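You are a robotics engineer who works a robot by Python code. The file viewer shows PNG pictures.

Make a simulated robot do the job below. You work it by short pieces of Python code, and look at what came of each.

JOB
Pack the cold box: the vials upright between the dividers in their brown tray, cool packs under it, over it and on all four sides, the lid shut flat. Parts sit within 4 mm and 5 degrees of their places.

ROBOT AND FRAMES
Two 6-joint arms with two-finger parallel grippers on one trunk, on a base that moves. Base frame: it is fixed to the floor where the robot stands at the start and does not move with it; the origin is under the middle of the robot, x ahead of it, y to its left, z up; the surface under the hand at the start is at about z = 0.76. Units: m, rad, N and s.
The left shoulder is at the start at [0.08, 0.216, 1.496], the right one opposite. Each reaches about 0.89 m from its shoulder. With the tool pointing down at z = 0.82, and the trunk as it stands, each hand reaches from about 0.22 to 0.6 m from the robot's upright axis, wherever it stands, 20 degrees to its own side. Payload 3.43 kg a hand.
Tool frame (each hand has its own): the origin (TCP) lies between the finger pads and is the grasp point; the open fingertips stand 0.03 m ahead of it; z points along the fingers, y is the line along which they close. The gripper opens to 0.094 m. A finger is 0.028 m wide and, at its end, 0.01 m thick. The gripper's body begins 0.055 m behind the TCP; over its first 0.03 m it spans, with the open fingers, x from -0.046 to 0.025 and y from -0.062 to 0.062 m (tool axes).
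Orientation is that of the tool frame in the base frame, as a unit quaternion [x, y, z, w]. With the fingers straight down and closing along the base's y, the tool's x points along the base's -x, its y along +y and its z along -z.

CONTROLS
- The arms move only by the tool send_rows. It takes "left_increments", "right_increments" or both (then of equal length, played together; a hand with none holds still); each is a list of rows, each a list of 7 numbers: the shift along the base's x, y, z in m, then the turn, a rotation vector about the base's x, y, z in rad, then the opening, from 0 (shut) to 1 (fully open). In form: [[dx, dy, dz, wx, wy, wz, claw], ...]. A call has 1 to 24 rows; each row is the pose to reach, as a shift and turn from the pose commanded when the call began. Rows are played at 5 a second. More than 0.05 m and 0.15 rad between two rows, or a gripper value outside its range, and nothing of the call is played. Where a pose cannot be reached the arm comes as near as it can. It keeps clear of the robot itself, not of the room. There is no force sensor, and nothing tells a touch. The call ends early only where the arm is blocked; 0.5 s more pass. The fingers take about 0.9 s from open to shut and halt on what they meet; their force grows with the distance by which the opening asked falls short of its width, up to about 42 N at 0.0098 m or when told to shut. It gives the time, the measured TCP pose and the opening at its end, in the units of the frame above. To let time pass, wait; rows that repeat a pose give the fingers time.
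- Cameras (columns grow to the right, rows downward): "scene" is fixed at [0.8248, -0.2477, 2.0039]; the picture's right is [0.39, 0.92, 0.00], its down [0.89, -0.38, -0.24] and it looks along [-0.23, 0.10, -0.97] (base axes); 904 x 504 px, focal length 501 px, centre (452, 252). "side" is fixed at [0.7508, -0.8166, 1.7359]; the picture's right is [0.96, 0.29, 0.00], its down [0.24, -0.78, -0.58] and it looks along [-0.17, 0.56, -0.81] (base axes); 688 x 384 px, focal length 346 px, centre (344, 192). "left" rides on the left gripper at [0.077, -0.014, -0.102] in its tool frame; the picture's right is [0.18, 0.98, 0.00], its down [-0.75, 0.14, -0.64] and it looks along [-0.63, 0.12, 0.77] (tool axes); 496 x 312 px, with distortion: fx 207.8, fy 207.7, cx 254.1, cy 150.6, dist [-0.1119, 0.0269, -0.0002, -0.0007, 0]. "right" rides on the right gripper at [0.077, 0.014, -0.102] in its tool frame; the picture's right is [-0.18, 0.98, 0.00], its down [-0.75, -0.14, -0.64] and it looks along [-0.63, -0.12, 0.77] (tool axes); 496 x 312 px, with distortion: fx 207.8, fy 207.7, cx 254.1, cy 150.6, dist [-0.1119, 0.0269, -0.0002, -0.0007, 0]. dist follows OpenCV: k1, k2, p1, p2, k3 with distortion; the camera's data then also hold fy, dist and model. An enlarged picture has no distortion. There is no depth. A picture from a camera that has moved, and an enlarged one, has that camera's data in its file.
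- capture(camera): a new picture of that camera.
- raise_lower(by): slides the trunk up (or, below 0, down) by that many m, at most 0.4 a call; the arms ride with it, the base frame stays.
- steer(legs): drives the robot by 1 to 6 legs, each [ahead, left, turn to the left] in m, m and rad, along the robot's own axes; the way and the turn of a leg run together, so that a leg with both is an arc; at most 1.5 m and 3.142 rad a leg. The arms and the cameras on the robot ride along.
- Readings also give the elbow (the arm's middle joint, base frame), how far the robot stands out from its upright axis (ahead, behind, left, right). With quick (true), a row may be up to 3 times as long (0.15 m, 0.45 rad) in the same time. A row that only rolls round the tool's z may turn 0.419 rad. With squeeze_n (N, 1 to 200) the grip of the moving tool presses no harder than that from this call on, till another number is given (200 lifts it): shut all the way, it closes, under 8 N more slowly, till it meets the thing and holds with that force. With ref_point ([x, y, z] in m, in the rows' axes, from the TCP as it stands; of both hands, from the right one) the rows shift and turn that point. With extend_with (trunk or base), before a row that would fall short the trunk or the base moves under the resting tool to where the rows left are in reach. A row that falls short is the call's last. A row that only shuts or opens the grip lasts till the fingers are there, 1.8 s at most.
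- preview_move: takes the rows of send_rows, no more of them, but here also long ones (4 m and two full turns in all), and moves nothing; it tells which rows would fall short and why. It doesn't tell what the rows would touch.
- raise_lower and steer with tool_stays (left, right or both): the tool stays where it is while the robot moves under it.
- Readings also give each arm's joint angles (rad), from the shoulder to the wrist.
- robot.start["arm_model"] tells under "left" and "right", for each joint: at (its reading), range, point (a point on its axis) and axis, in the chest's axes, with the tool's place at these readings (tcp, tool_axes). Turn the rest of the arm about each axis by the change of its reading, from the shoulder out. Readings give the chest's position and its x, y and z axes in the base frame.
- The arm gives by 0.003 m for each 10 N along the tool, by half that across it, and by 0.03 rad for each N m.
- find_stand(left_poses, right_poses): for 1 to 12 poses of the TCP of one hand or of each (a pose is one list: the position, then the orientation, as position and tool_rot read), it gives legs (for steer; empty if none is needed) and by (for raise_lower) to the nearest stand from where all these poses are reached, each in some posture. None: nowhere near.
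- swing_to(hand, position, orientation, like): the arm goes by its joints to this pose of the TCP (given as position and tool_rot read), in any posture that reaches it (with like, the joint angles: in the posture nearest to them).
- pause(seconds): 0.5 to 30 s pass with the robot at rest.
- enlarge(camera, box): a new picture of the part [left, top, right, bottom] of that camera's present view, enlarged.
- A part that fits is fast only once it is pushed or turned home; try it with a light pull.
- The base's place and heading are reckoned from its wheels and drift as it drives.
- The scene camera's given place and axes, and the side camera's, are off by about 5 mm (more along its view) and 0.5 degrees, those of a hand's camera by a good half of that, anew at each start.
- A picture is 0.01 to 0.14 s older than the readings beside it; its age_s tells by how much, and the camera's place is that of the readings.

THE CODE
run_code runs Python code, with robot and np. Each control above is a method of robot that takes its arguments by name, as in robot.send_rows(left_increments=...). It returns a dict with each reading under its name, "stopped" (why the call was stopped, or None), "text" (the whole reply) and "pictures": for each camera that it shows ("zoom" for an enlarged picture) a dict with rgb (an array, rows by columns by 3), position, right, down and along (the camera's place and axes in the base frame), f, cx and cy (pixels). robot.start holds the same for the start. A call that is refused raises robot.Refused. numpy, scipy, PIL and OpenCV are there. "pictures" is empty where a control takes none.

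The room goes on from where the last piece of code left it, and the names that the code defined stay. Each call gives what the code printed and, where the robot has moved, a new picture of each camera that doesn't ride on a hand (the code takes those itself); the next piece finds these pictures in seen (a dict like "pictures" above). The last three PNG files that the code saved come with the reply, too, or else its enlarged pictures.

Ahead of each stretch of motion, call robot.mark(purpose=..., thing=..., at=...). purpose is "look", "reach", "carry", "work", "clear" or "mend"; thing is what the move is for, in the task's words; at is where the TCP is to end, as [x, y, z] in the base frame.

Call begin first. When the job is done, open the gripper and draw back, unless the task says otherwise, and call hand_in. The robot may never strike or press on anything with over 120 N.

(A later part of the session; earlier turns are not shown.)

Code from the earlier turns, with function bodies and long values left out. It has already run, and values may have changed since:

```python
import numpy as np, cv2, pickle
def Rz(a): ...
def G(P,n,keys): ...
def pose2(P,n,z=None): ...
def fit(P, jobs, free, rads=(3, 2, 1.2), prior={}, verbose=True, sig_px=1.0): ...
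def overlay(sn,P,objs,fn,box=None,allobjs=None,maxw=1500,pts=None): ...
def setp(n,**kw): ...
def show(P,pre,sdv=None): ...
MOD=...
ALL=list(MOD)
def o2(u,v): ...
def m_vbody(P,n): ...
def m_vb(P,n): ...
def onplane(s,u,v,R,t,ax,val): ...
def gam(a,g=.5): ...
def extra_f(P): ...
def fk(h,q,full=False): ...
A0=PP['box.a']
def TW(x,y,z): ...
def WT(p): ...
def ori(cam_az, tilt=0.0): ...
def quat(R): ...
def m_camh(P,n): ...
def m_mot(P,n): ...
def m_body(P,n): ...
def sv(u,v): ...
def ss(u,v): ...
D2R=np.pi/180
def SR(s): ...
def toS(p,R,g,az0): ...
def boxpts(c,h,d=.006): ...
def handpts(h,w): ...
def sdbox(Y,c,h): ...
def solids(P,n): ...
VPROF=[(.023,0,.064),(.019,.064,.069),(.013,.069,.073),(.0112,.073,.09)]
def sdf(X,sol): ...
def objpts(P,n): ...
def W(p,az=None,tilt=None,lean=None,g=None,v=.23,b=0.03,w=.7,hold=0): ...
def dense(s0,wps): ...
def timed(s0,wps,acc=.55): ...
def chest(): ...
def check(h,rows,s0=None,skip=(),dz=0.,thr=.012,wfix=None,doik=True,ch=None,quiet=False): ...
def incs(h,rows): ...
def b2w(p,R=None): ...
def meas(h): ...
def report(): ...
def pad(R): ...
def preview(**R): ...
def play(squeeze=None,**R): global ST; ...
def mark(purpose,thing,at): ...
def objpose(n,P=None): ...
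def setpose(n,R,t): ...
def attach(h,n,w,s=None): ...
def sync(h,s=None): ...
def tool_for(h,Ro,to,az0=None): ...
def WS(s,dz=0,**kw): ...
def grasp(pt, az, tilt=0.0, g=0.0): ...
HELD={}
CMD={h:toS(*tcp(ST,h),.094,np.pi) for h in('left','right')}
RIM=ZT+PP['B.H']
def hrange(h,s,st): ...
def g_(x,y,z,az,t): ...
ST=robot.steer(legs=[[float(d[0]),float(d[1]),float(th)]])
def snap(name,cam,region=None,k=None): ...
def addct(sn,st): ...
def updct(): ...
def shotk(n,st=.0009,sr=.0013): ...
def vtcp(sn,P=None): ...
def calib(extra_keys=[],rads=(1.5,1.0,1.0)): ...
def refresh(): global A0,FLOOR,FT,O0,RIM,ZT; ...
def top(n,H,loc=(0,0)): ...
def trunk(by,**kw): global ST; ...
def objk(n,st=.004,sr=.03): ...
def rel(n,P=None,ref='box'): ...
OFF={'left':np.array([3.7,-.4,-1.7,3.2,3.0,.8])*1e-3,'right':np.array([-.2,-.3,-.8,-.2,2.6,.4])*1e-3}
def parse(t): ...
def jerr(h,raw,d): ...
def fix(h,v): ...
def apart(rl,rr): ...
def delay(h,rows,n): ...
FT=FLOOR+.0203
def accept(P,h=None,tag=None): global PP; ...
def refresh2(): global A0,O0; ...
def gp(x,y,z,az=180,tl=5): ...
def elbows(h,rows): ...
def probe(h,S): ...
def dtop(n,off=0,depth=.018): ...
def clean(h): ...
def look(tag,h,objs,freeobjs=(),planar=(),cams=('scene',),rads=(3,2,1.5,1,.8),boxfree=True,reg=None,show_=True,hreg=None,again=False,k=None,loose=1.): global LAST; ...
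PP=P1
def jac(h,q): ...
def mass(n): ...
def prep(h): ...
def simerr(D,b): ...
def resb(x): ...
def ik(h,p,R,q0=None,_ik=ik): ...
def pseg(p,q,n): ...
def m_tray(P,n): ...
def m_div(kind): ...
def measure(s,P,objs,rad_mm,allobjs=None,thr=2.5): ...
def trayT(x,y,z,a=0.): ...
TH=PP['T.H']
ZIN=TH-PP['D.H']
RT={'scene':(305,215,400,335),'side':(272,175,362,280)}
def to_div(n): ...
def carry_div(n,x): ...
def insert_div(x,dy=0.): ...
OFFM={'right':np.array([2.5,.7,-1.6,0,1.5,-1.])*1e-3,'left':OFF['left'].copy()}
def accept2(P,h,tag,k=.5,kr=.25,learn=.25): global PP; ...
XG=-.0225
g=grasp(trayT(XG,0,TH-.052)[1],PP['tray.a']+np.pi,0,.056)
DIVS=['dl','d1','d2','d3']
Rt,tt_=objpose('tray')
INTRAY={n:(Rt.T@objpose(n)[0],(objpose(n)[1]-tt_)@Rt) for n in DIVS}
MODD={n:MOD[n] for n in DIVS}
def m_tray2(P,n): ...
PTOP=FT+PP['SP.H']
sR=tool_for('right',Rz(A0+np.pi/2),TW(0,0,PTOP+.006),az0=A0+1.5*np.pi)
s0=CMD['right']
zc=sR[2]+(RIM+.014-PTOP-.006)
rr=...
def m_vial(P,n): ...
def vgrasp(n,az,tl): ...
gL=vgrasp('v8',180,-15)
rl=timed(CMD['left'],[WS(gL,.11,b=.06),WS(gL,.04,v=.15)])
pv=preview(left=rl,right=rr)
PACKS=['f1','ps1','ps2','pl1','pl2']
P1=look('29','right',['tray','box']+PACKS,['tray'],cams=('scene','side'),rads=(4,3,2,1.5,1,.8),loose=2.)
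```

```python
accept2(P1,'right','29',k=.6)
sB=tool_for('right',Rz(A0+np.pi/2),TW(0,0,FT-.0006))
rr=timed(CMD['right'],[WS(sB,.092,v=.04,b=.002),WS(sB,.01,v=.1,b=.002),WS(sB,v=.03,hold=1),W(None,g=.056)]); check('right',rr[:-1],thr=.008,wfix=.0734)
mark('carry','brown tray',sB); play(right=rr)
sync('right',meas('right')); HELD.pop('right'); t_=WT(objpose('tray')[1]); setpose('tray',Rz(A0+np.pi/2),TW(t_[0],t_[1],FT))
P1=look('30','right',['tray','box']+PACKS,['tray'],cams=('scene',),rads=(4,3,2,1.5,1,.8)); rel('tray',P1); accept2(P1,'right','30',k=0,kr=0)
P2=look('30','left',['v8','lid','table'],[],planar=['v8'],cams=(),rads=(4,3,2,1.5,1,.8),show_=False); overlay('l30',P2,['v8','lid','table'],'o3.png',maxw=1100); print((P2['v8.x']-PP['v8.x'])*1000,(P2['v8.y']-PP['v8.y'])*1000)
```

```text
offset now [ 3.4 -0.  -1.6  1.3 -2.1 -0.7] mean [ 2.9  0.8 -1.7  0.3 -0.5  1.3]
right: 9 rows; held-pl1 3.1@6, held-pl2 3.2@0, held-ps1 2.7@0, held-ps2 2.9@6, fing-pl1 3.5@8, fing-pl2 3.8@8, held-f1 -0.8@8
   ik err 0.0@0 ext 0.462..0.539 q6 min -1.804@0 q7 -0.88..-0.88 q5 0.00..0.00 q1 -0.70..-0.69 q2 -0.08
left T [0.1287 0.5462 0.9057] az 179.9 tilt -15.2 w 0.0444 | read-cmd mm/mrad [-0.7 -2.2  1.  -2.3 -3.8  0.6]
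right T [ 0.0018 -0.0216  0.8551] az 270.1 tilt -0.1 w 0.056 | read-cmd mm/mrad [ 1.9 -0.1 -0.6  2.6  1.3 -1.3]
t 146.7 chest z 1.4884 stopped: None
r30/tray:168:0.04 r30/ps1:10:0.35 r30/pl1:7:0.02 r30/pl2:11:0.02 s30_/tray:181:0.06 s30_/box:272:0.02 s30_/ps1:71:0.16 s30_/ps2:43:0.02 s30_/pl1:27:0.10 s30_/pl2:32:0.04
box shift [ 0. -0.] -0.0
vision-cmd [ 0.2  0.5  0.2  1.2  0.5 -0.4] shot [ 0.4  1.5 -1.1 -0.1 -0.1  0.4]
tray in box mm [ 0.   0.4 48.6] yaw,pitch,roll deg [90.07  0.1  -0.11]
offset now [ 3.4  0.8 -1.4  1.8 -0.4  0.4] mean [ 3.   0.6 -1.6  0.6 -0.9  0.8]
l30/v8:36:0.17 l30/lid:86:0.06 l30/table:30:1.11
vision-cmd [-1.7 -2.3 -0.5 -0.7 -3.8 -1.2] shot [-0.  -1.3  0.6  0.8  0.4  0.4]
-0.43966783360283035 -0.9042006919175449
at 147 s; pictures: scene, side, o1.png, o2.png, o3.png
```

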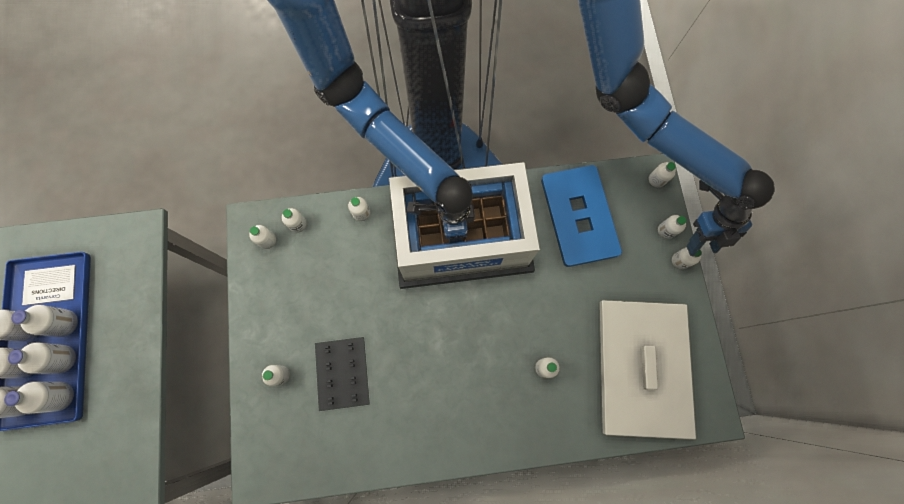

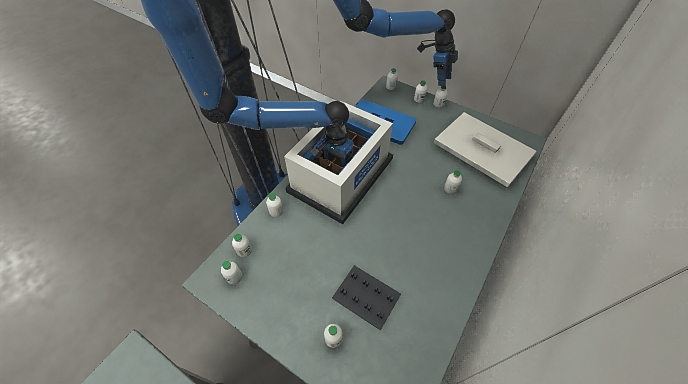

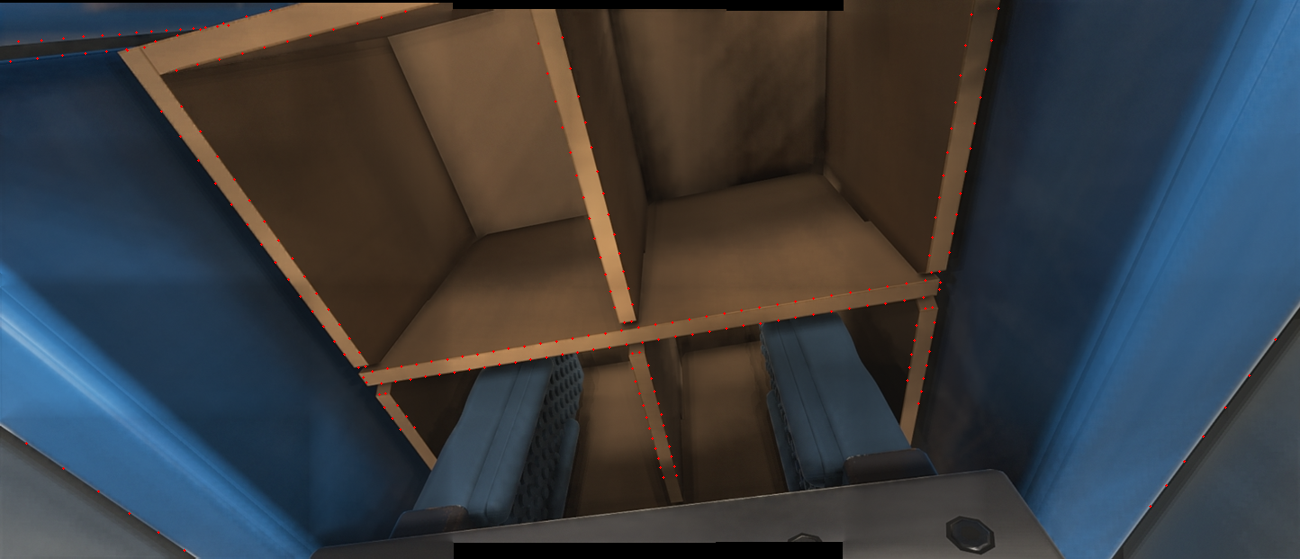

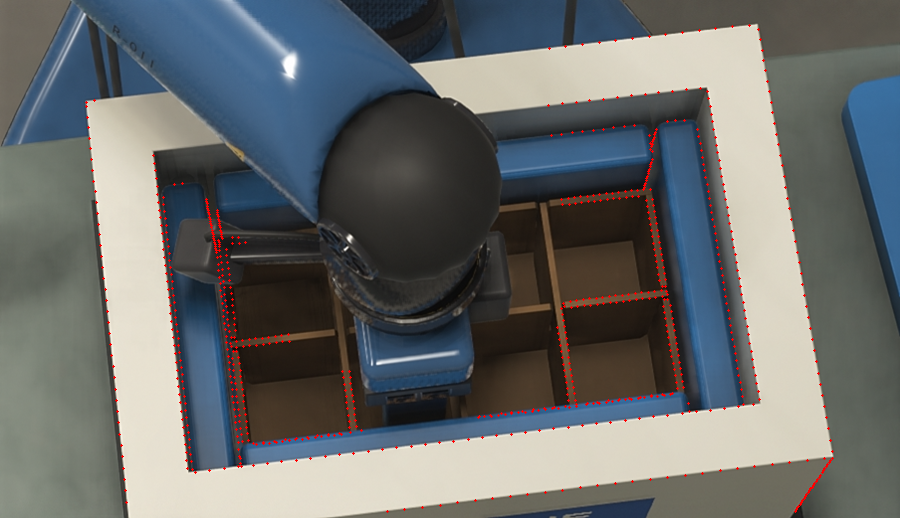

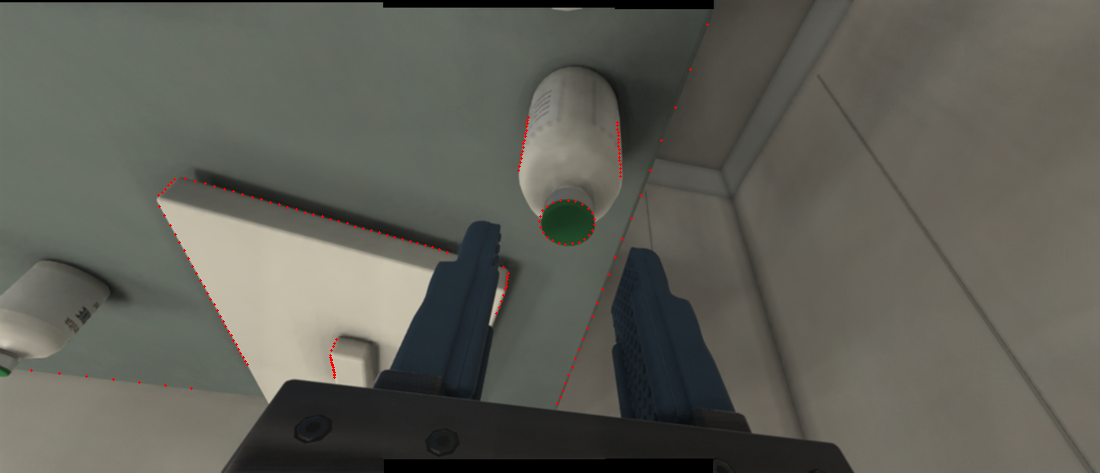

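```python
for k_ in P2:
    if k_.startswith(('l30.','v8.')): PP[k_]=P2[k_]
def m_vial(P,n):
    r,H,rr,rs,zs,rb=G(P,'V','r H rr rs zs rb'); R,t=pose2(P,n); N=32; a=np.linspace(0,2*np.pi,N+1); c=np.c_[np.cos(a),np.sin(a),0*a]; k=1.0032; z=np.array([0,0,1.])
    E=[]
    for i in range(N):
        m=(c[i]+c[i+1]); m/=np.linalg.norm(m)
        E.append((c[i]*r*k+z*H,c[i+1]*r*k+z*H,0.,-m,z*0))
        E.append((c[i]*(rb-rr)*k+z*rr,c[i+1]*(rb-rr)*k+z*rr,rr,m,-z))
        E.append((c[i]*(rb-rs)*k+z*zs,c[i+1]*(rb-rs)*k+z*zs,rs,m,z))
    for b in(-1,1):
        for s in(1,-1): E.append((z*.007,z*.055,s*rb,np.array([-1.,0,0]),np.array([0,b,0.])))
    return R,t,E,[((0,0,.033),(.0215,.007,.029)),((0,0,.033),(.007,.0215,.029)),((0,0,.033),(.016,.016,.029)),((0,0,.075),(.0075,.0075,.012))]
for i in range(1,9): MOD[f'v{i}']=m_vial
setp('V',rr=.003,rs=.009,zs=.059,rb=.0231)
vs=[f'v{i}' for i in range(1,9)]
jobs=[('r19',['v3'],['v3']),('r22',['v3'],['v3']),('r20',['v3'],['v3']),('r2',['v4'],['v4']),('l30',['v8'],['v8']),('l10',['v7','v5'],['v7']),('l1',['v5'],['v5']),('s1',['v1','v2','v3','v4'],vs),('s0',['v1','v4','v5','v6','v7','v8'],vs),('d0',['v1','v2','v3','v4','v5','v8'],vs),('r5',['v4','v5'],vs)]
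ks=['V.r','V.H','V.rr','V.rs','V.zs','V.rb']+[f'{v}.{k_}' for v in vs for k_ in 'xy']
P1,sdv=fit(PP,jobs,ks,rads=(2,1.5,1,.8,.8),prior={'V.rr':(.003,.002),'V.rs':(.009,.003)}); show(P1,'V',sdv); print([np.round([(P1[v+'.x']-PP[v+'.x'])*1000,(P1[v+'.y']-PP[v+'.y'])*1000],1) for v in vs])
overlay('r19',P1,['v3'],'o1.png',box='v3',maxw=800); overlay('d0',P1,['v3'],'o2.png',box='v3',maxw=600); overlay('l30',P1,['v8'],'o3.png',box='v8',maxw=600)
```

```text
r19/v3:79:0.22 r22/v3:79:0.18 r20/v3:67:0.22 r2/v4:53:0.25 l30/v8:71:0.28 l10/v7:54:0.19 l10/v5:34:0.76 l1/v5:83:0.20 s1/v3:83:0.17 s1/v4:84:0.14 s0/v1:85:0.17 s0/v4:86:0.16 s0/v5:88:0.13 s0/v6:83:0.17 s0/v7:76:0.19 s0/v8:84:0.22 d0/v1:81:0.11 d0/v2:82:0.15 d0/v3:82:0.12 d0/v4:87:0.14 d0/v5:84:0.17 d0/v8:83:0.35 r5/v4:80:0.35 r5/v5:82:0.24
V {'r': '0.0109~0.1', 'H': '0.0906~0.1', 'rr': '0.0054~0.4', 'rs': '0.0152~1.6', 'zs': '0.0586~0.5', 'rb': '0.0232~0.1'}
[array([ 0.2, -0. ]), array([ 0.2, -0.3]), array([ 0. , -0.1]), array([0.1, 0. ]), array([0., 0.]), array([-0. , -0.2]), array([-0.,  0.]), array([0.3, 0.5])]
at 147 s; pictures: o1.png, o2.png, o3.png
```

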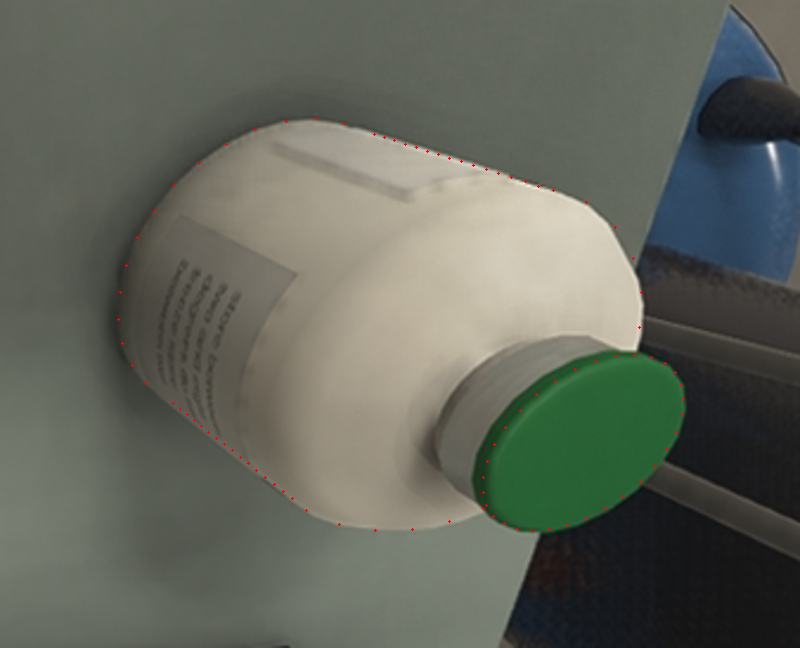

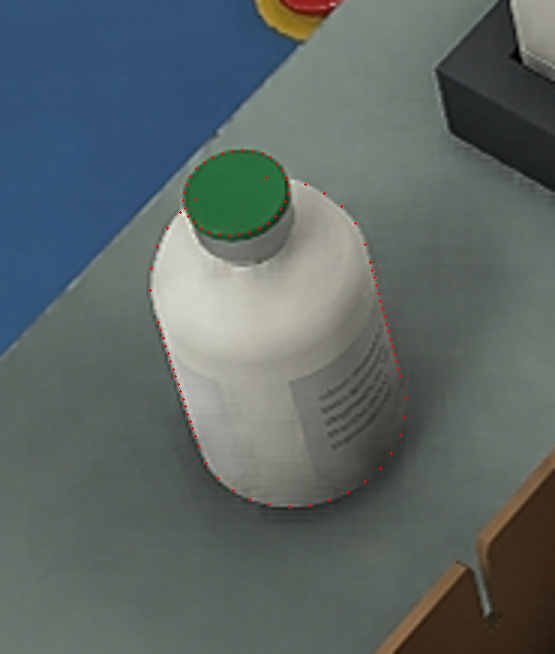

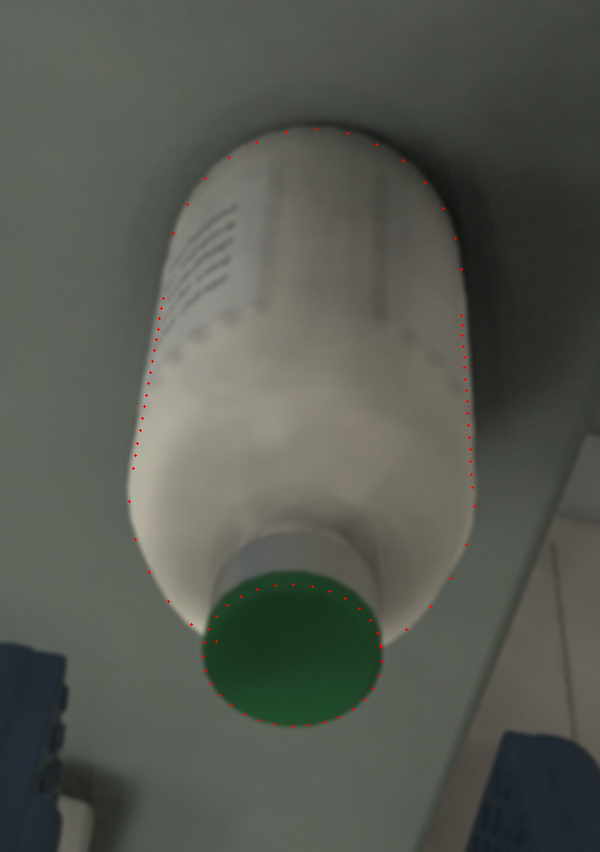

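```python
def m_vial(P,n):
    r,H,rr,rs,zs,rb,tc=G(P,'V','r H rr rs zs rb tc'); R,t=pose2(P,n); N=32; a=np.linspace(0,2*np.pi,N+1); c=np.c_[np.cos(a),np.sin(a),0*a]; k=1.0032; z=np.array([0,0,1.]); E=[]
    for i in range(N):
        m=(c[i]+c[i+1]); m/=np.linalg.norm(m)
        for R_,Z_,r_,nz in((r-.0006,H-.0006,.0006,z),(r-.0002,H-tc,.0002,-z),(rb-rr,rr,rr,-z),(rb-rs,zs,rs,z)): E.append((c[i]*R_*k+z*Z_,c[i+1]*R_*k+z*Z_,r_,m,nz))
    for b in(-1,1):
        for s in(1,-1): E.append((z*.007,z*.055,s*rb,np.array([-1.,0,0]),np.array([0,b,0.])))
    return R,t,E,[((0,0,.033),(.0215,.007,.029)),((0,0,.033),(.007,.0215,.029)),((0,0,.033),(.016,.016,.029)),((0,0,.075),(.0075,.0075,.012))]
for v in vs: MOD[v]=m_vial
P1['V.tc']=.002
P1,sdv=fit(P1,jobs,ks+['V.tc'],rads=(1.5,1,.8,.6),prior={'V.rr':(.004,.002),'V.rs':(.014,.003)}); show(P1,'V',sdv); PP=P1
overlay('r19',P1,['v3'],'o1.png',box='v3',maxw=700)
VPROF[:]=[(.0232,0,.063),(.0205,.063,.068),(.016,.068,.072),(.0125,.072,.075),(.011,.075,.091)]
def cell(i,j,z):   # i: -1 near row, +1 far row (box x); j: -2,-1,1,2 along box y
    sp=PP['T.sp']; d={n:INTRAY[n][1] for n in DIVS}; xe=PP['T.hx']-PP['T.w']+.0015; ye=PP['T.hy']-PP['T.w']+.0015
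    xs=[-xe,d['d1'][0],d['d2'][0],d['d3'][0],xe]; k={-2:0,-1:1,1:2,2:3}[j]
    return trayT((xs[k]+xs[k+1])/2,(d['dl'][1]-i*ye)/2,z)[1]
print([np.round(WT(cell(i,j,0))[:2]*1000,1) for i in(-1,1) for j in(-2,-1,1,2)])
def test(h,n,az,tl,via):
    g=vgrasp(n,az,tl); out=[]
    for dz in(0,.11):
        s=g+[0,0,dz,0,0,0,0]; e=elbows(h,[s])[0]; cp,Rc=chest(); q,er=ik(h,(s[:3]-cp)@Rc,Rc.T@SR(s)); pts=fk(h,q,True)[2]
        out.append(f'elb {e[:2].round(3)} q6 {q[5]:.2f} q7 {q[6]:.2f} ext {np.linalg.norm(pts[5]-pts[1]):.3f} e{er*1000:.1f}')
    print(n,az,tl,*out)
for a_ in [('right','v1',270,-15),('right','v1',180,-8),('right','v2',270,-15),('right','v2',270,-22),('right','v2',300,-20),('right','v3',270,-15),('right','v3',180,-15),('right','v3',180,-10),('right','v4',180,-25),('right','v4',180,-20),('left','v5',180,-25),('left','v5',180,-28),('left','v6',180,-15),('left','v6',90,-15),('left','v7',180,-15)]: test(*a_,None)
```

```text
r19/v3:82:0.16 r22/v3:80:0.16 r20/v3:71:0.13 r2/v4:56:0.08 l30/v8:80:0.26 l10/v7:61:0.12 l10/v5:34:0.68 l1/v5:83:0.12 s1/v3:82:0.14 s1/v4:84:0.06 s0/v1:84:0.14 s0/v4:86:0.07 s0/v5:88:0.08 s0/v6:83:0.09 s0/v7:76:0.12 s0/v8:84:0.16 d0/v1:81:0.08 d0/v2:81:0.09 d0/v3:82:0.11 d0/v4:87:0.09 d0/v5:83:0.08 d0/v8:82:0.29 r5/v4:80:0.22 r5/v5:82:0.17
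V {'r': '0.0109~0.1', 'H': '0.0912~0.2', 'rr': '0.0055~0.4', 'rs': '0.0174~1.5', 'zs': '0.0579~0.5', 'rb': '0.0232~0.1', 'tc': '0.0027~0.3'}
[array([-25.6, -77.3]), array([-25.7, -25.5]), array([-25.8,  26.4]), array([-25.8,  77.7]), array([ 25.9, -77.3]), array([ 25.8, -25.5]), array([25.8, 26.4]), array([25.7, 77.8])]
v1 270 -15 elb [ 0.118 -0.276] q6 -1.70 q7 -2.58 ext 0.573 e0.0 elb [ 0.113 -0.269] q6 -2.01 q7 -2.53 ext 0.495 e7.2
v1 180 -8 elb [ 0.08  -0.216] q6 -1.44 q7 -1.01 ext 0.524 e0.0 elb [ 0.08  -0.216] q6 -1.78 q7 -0.97 ext 0.441 e0.0
v2 270 -15 elb [ 0.071 -0.203] q6 -1.71 q7 -2.53 ext 0.519 e0.0 elb [ 0.065 -0.195] q6 -2.01 q7 -2.48 ext 0.431 e8.5
v2 270 -22 elb [ 0.085 -0.223] q6 -1.79 q7 -2.57 ext 0.540 e0.0 elb [ 0.071 -0.202] q6 -2.01 q7 -2.49 ext 0.448 e24.1
v2 300 -20 elb [ 0.091 -0.229] q6 -1.82 q7 -2.97 ext 0.542 e0.0 elb [ 0.071 -0.205] q6 -2.01 q7 -2.95 ext 0.450 e31.0
v3 270 -15 elb [-0.037 -0.158] q6 -1.54 q7 -2.06 ext 0.460 e0.0 elb [-0.046 -0.153] q6 -1.87 q7 -1.98 ext 0.361 e0.0
v3 180 -15 elb [-0.114 -0.179] q6 -1.05 q7 -0.21 ext 0.436 e0.0 elb [-0.135 -0.175] q6 -1.36 q7 -0.19 ext 0.330 e0.0
v3 180 -10 elb [-0.1   -0.187] q6 -1.18 q7 -0.17 ext 0.437 e0.0 elb [-0.117 -0.185] q6 -1.50 q7 -0.16 ext 0.332 e0.0
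v4 180 -25 elb [ 0.283 -0.326] q6 -0.81 q7 -0.66 ext 0.672 e0.0 elb [ 0.247 -0.307] q6 -1.25 q7 -0.53 ext 0.606 e0.0
v4 180 -20 elb [ 0.308 -0.335] q6 -0.82 q7 -0.61 ext 0.680 e0.0 elb [ 0.264 -0.312] q6 -1.31 q7 -0.50 ext 0.616 e0.0
v5 180 -25 elb [0.31  0.197] q6 -0.74 q7 0.11 ext 0.672 e0.0 elb [0.269 0.201] q6 -1.20 q7 0.09 ext 0.606 e0.0
v5 180 -28 elb [0.296 0.198] q6 -0.71 q7 0.12 ext 0.667 e0.0 elb [0.258 0.201] q6 -1.15 q7 0.09 ext 0.600 e0.0
v6 180 -15 elb [0.091 0.254] q6 -1.42 q7 -1.31 ext 0.552 e0.0 elb [0.09  0.252] q6 -1.76 q7 -1.22 ext 0.473 e0.0
v6 90 -15 elb [0.125 0.329] q6 -1.67 q7 -2.76 ext 0.605 e0.0 elb [0.121 0.319] q6 -2.01 q7 -2.72 ext 0.533 e4.7
v7 180 -15 elb [0.138 0.296] q6 -1.30 q7 -0.98 ext 0.590 e0.0 elb [0.135 0.291] q6 -1.65 q7 -0.91 ext 0.517 e0.0
at 147 s; pictures: o1.png
```

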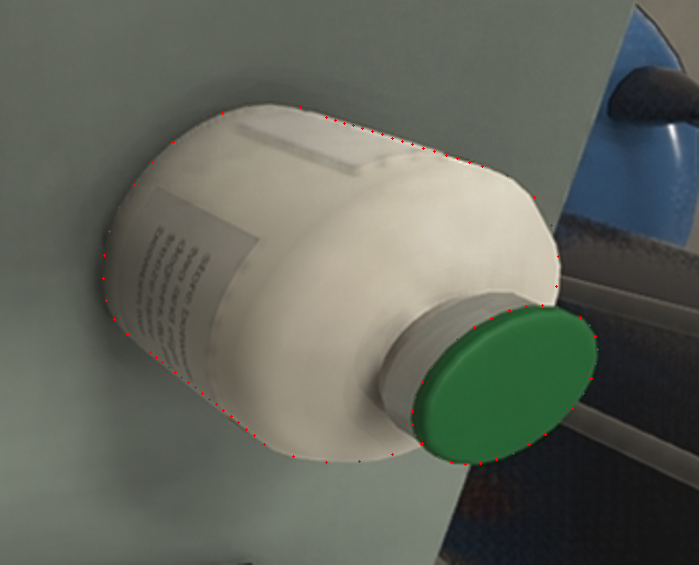

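```python
for n in vs: print(n, np.round(WT(objpose(n)[1])*1000,1))
print({k:round(v,4) for k,v in PP.items() if k.startswith('V.') or k.startswith('T.')})
for j in (-2,-1,1,2):
    for i in (-1,1): print(i,j,np.round(WT(cell(i,j,0.003))*1000,1))
print(A0/D2R, ST['chest position'])
from PIL import Image
for c in ('scene','side','left','right'):
    p=robot.capture(camera=c)['pictures'][c]; Image.fromarray(p['rgb']).save(f'c_{c}.png')
a=np.array(Image.open('c_left.png')); b=np.array(Image.open('c_right.png'))
Image.fromarray(np.hstack([a,b])).resize((1488,468)).save('hands.png')
Image.open('c_scene.png').resize((1356,756)).save('sc.png')
Image.open('c_side.png').resize((1376,768)).save('sd.png')
print({k:(np.round(v,3) if isinstance(v,(list,np.ndarray)) else v) for k,v in ST.items() if k not in('text','pictures')})
```

```text
v1 [ -47.9 -496.3  759.2]
v2 [ -82.1 -416.2  759.2]
v3 [ -92.3 -250.4  759.2]
v4 [ 294.1 -477.2  759.2]
v5 [356.8 157.7 759.2]
v6 [-88.5 539.  759.2]
v7 [ 53.4 531.3 759.2]
v8 [136.5 548.3 759.2]
{'T.hx': np.float64(0.1047), 'T.hy': np.float64(0.0531), 'T.w': np.float64(0.003), 'T.H': np.float64(0.0703), 'T.sp': np.float64(0.0516), 'T.sw': np.float64(0.0034), 'T.sd': 0.025, 'V.r': np.float64(0.0109), 'V.H': np.float64(0.0912), 'T.si': 0.002, 'V.rr': np.float64(0.0055), 'V.rs': np.float64(0.0174), 'V.zs': np.float64(0.0579), 'V.rb': np.float64(0.0232), 'V.tc': np.float64(0.0027)}
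-1 -2 [-25.6 -77.3 810.9]
1 -2 [ 25.9 -77.3 811. ]
-1 -1 [-25.7 -25.5 810.8]
1 -1 [ 25.8 -25.5 810.9]
-1 1 [-25.8  26.4 810.7]
1 1 [ 25.8  26.4 810.8]
-1 2 [-25.8  77.7 810.6]
1 2 [ 25.7  77.8 810.7]
-15.911477482978125 [0.1868, 0.0023, 1.4884]
{'stopped': None, 't': 146.7, 'left_position': array([0.784, 0.414, 0.906]), 'left_tool_rot': array([ 0.14 ,  0.981, -0.019,  0.131]), 'left_gripper_width': 0.0444, 'left_joint angles': array([ 0.817,  0.358,  0.   ,  1.141,  0.199, -1.321, -0.85 ]), 'left_elbow': array([0.463, 0.268, 1.163]), 'right_position': array([ 0.505, -0.096,  0.855]), 'right_tool_rot': array([-0.602,  0.799,  0.001,  0.   ]), 'right_gripper_width': 0.056, 'right_joint angles': array([-0.695, -0.061,  0.   ,  1.548,  0.002, -1.485, -0.88 ]), 'right_elbow': array([ 0.215, -0.222,  1.121]), "right joints allow a turn about the tool's z of": array([ 3.84 , -2.094]), 'trunk travel left (down, up)': array([-0.82,  0.02]), 'robot x, y, heading': array([ 0.186,  0.004, -0.279]), 'stands out': array([0.488, 0.384, 0.616, 0.337]), 'chest position': array([0.187, 0.002, 1.488]), 'chest axes': array([[ 0.961, -0.278, -0.   ],
       [ 0.278,  0.961, -0.   ],
       [ 0.   ,  0.   ,  1.   ]])}
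at 147 s; pictures: hands.png, sc.png, sd.png
```

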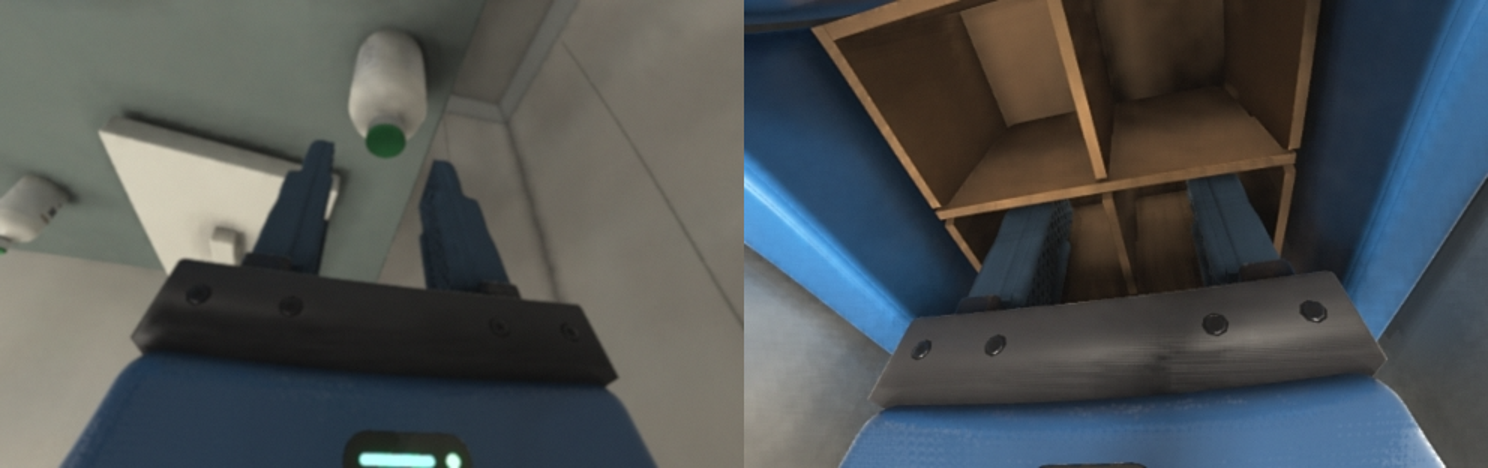

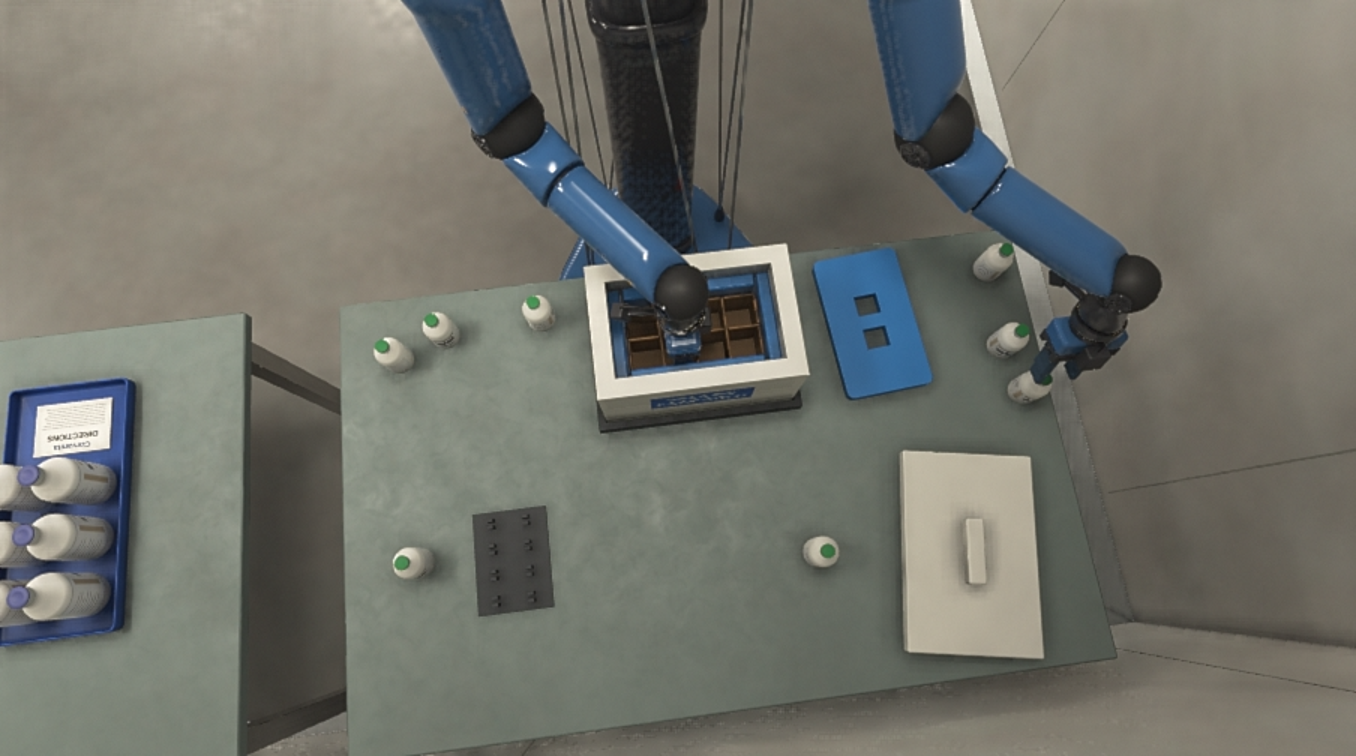

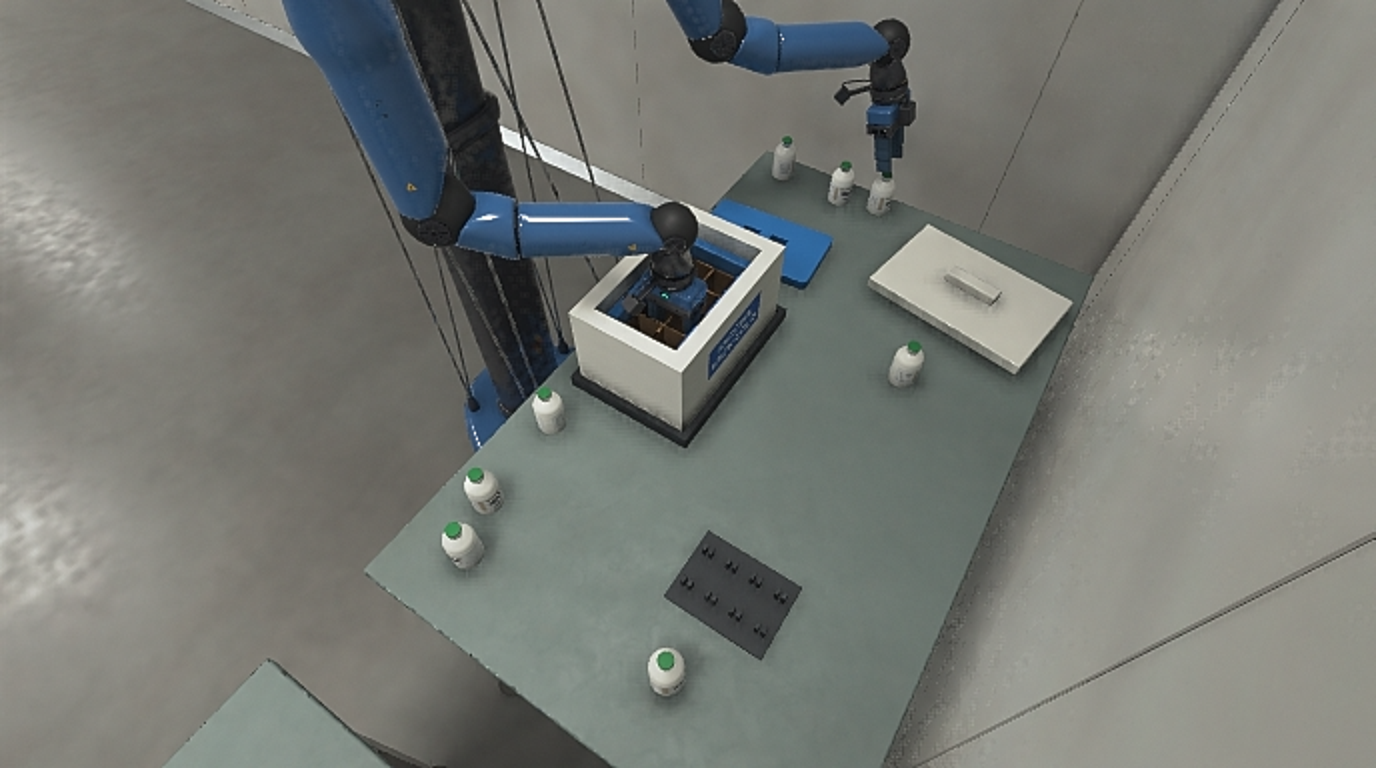

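```python
overlay('l30',PP,['v8','v5','lid'],'o1.png',allobjs=ALL,maxw=1300)
print(np.round((vtcp('l30')-CMD['left'])[:6]*1000,1))
accept2(PP,'left','30',k=1,kr=.5,learn=.5)
print(CMD['left'],OFF['left'],OFFM['left'])
def Ts(s): return np.r_[np.round(WT(s[:3])*1000,1),round((s[3]-A0)/D2R,1),round(s[4]/D2R,1),round(s[5]/D2R,2),round(s[6]*1000,1)]
np.set_printoptions(suppress=True,linewidth=160)
g8=vgrasp('v8',180,-15); print(Ts(g8),Ts(CMD['left']))
print(W(g8[:3]),WS(g8))
print(list(ALL), list(MOD))
import dis
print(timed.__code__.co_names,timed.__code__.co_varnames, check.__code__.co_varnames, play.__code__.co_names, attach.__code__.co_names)
```

```text
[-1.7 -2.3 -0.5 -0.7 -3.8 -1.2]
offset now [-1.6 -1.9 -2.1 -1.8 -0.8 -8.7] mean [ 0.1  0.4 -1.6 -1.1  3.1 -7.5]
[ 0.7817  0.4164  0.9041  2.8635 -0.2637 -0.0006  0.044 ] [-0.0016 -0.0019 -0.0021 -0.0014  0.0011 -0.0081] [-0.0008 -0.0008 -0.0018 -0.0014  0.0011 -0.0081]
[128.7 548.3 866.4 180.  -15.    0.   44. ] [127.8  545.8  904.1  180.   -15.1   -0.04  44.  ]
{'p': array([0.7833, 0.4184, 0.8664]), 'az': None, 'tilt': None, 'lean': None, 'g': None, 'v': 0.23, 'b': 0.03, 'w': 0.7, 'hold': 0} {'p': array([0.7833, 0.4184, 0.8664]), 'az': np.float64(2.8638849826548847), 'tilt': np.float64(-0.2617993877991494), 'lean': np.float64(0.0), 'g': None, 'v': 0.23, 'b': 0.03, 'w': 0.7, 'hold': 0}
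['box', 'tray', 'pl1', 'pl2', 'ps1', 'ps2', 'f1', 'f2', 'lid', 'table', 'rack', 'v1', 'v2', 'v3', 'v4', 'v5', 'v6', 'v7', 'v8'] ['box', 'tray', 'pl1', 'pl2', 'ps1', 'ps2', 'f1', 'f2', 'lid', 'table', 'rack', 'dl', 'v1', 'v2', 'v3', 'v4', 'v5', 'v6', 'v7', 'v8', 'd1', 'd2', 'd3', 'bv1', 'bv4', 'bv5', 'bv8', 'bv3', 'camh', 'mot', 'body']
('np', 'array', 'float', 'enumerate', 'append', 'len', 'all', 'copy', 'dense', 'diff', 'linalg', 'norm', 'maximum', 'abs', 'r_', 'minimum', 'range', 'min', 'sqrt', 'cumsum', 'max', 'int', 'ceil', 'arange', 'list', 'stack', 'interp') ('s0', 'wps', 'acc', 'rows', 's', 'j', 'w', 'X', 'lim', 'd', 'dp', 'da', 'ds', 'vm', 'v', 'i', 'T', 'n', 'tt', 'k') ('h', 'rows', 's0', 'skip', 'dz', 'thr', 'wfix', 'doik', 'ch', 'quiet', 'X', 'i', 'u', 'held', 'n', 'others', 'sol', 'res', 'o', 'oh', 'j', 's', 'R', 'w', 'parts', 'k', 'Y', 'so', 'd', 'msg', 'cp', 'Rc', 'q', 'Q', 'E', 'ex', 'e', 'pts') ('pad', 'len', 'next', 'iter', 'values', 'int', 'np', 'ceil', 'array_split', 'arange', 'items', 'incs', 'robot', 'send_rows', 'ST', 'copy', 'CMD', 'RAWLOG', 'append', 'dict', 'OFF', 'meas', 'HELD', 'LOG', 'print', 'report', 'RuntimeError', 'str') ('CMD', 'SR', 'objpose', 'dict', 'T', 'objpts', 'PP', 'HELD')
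at 147 s; pictures: o1.png
```

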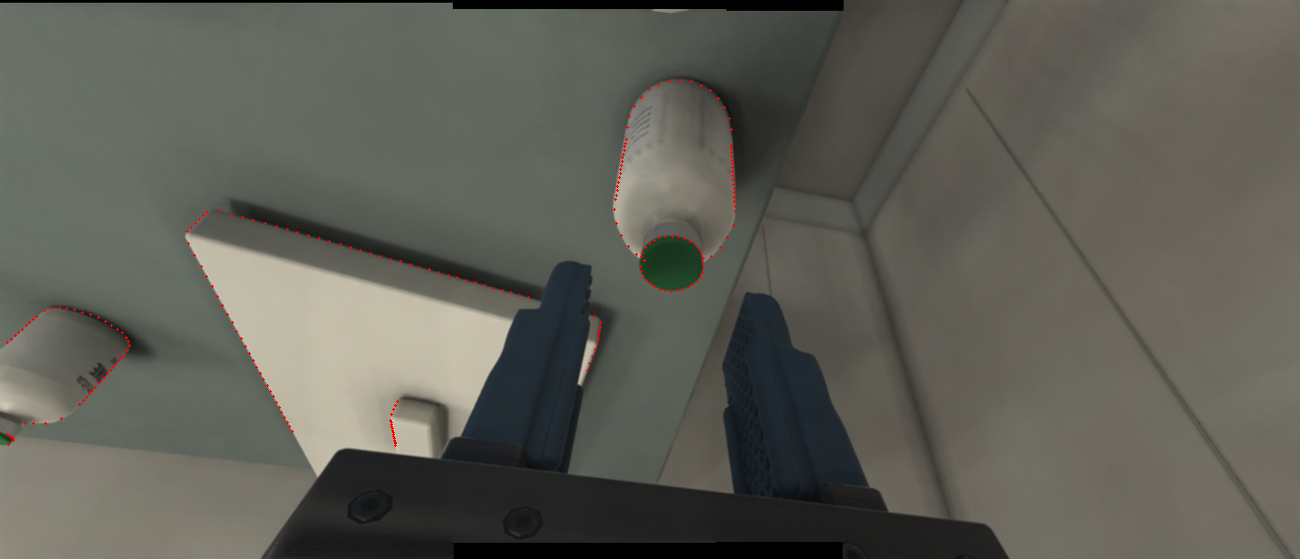

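```python
def hover(g,dz=.04):
    s=g.copy(); s[2]+=dz; return s
g3=vgrasp('v3',180,-12)
rl=timed(CMD['left'],[WS(g8,v=.1)])
rl=np.vstack([rl,np.tile(np.r_[g8[:6],.044],(1,1)),np.tile(np.r_[g8[:6],0.],(7,1))])
c=CMD['right']
rr=timed(c,[W(c[:3]+[0,0,.07],v=.15,b=.01),W(c[:3]+[0,0,.15],tilt=0,b=.03),W(TW(-.03,-.16,1.02),az=A0+205*D2R,tilt=-12*D2R,g=.044,b=.05),WS(g3,dz=.12,b=.04),WS(g3,dz=.04,v=.15)])
print(len(rl),len(rr))
check('left',rl[:5]); check('right',rr); apart(rl,rr)
print(elbows('right',rr).round(3))
preview(left=rl,right=rr)
```

```text
11 19
left: 5 rows; tip-v8 -7.9@4
   ik err 0.0@2 ext 0.619..0.638 q6 min -1.288@0 q7 -0.88..-0.86 q5 0.20..0.21 q1 0.82..0.82 q2 0.36
right: 19 rows; tip-tray 6.7@0, fing-tray 6.0@0, body-pl1 10.7@0, body-pl2 11.4@0
   ik err 0.0@18 ext 0.320..0.530 q6 min -1.939@5 q7 -0.88..-0.10 q5 0.00..0.05 q1 -0.70..0.17 q2 -0.70
hands apart min 0.473 @0
[[ 0.089 -0.208 -0.364 -0.697 -0.069  1.588]
 [ 0.086 -0.21  -0.364 -0.697 -0.078  1.685]
 [ 0.086 -0.211 -0.364 -0.697 -0.081  1.781]
 [ 0.088 -0.208 -0.364 -0.697 -0.071  1.904]
 [ 0.087 -0.21  -0.364 -0.672 -0.078  2.024]
 [ 0.075 -0.219 -0.364 -0.626 -0.119  2.087]
 [ 0.061 -0.228 -0.363 -0.58  -0.165  2.136]
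 [ 0.045 -0.236 -0.362 -0.532 -0.212  2.182]
 [ 0.029 -0.242 -0.36  -0.483 -0.259  2.226]
 [ 0.012 -0.247 -0.357 -0.432 -0.306  2.267]
 [-0.006 -0.25  -0.352 -0.381 -0.356  2.304]
 [-0.026 -0.251 -0.347 -0.325 -0.412  2.338]
 [-0.049 -0.25  -0.339 -0.26  -0.475  2.367]
 [-0.076 -0.243 -0.328 -0.172 -0.551  2.388]
 [-0.106 -0.222 -0.313 -0.034 -0.636  2.395]
 [-0.122 -0.19  -0.302  0.124 -0.695  2.348]
 [-0.122 -0.182 -0.301  0.166 -0.698  2.254]
 [-0.118 -0.182 -0.304  0.166 -0.684  2.161]
 [-0.116 -0.183 -0.306  0.166 -0.677  2.125]]
at 147 s; pictures: scene, side
```

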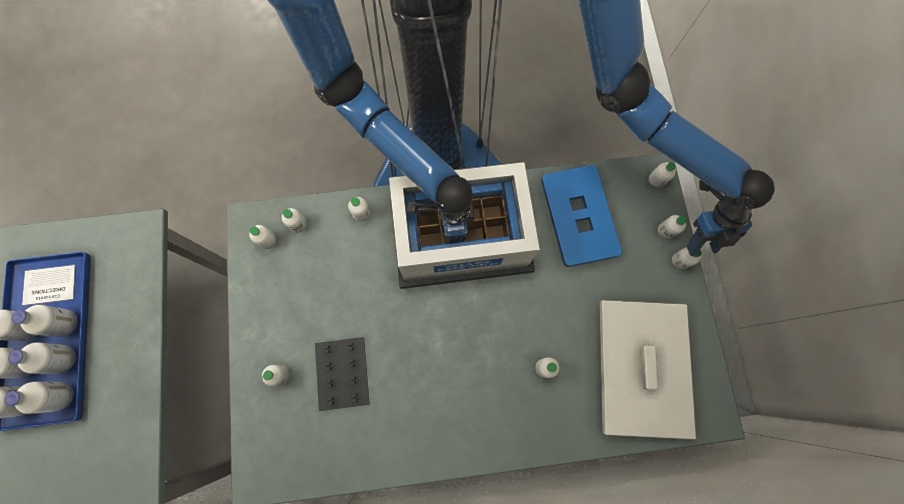

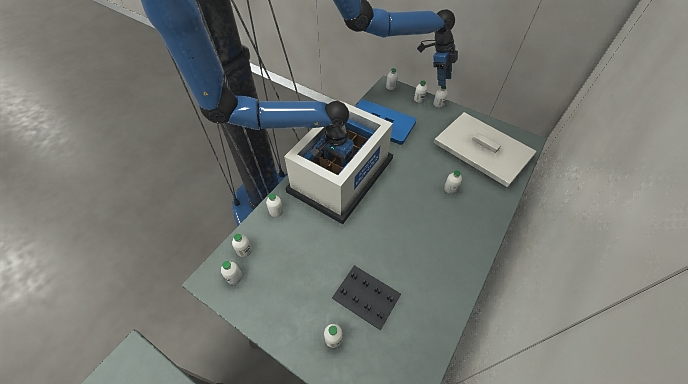

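```python
r=preview(left=rl,right=rr); print(r)
check('left',rl[:4])
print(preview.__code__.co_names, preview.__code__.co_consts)
```

```text
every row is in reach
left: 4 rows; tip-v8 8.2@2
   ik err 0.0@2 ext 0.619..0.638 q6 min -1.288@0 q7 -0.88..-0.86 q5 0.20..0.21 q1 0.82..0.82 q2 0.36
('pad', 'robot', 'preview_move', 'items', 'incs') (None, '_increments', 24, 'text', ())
at 147 s; pictures: scene, side
```

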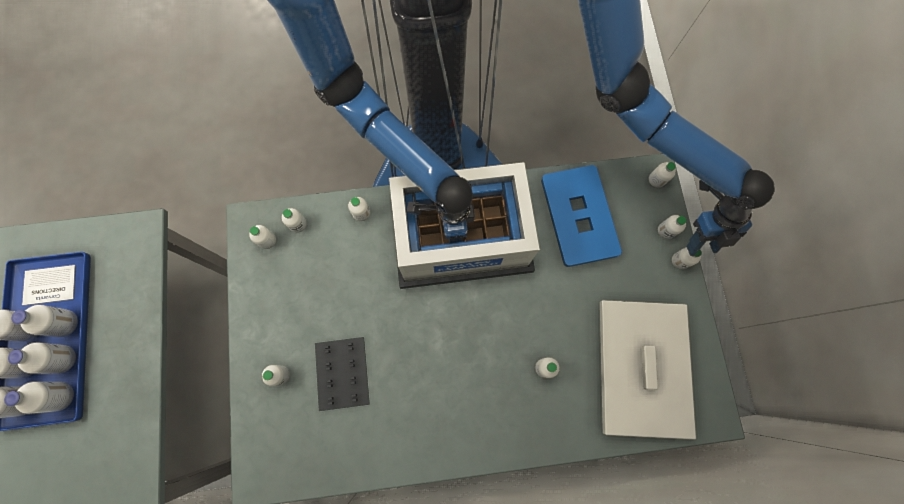

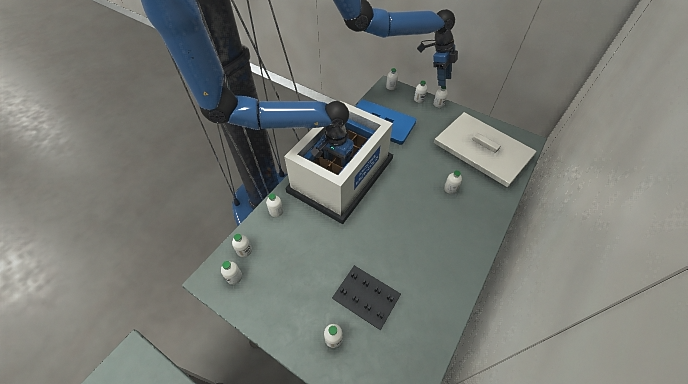

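```python
mark('reach','vial',g8[:3])
play(left=rl,right=rr,squeeze=20)
print(ST['left_gripper_width'])
P=look('31','left',['v8','v5','lid'],planar=['v8'],cams=())
print(np.round(WT(objpose('v8',P)[1])*1000,1))
z=robot.enlarge(camera='side',box=[410,60,470,120])['pictures']['zoom']['rgb']; Image.fromarray(z).save('z.png')
```

```text
left T [0.1311 0.5483 0.8652] az 179.9 tilt -15.2 w 0.0212 | read-cmd mm/mrad [ 2.3 -0.6 -1.2 -2.3 -3.8  0.6]
right T [-0.0997 -0.2525  0.907 ] az 180.3 tilt -12.0 w 0.0442 | read-cmd mm/mrad [-1.6 -1.7  0.2  4.4 -0.5 -3. ]
t 150.9 chest z 1.4884 stopped: None
0.0212
l31/v8:49:0.21 l31/v5:18:0.39 l31/lid:58:0.10
vision-cmd [ 1.4 -0.  -0.  -4.4 -2.7 -0.5] shot [-0.2 -0.1  0.1 -0.1  0.1 -0.6]
[136.6 548.  759.2]
at 151 s; pictures: scene, side, o1.png, z.png
```

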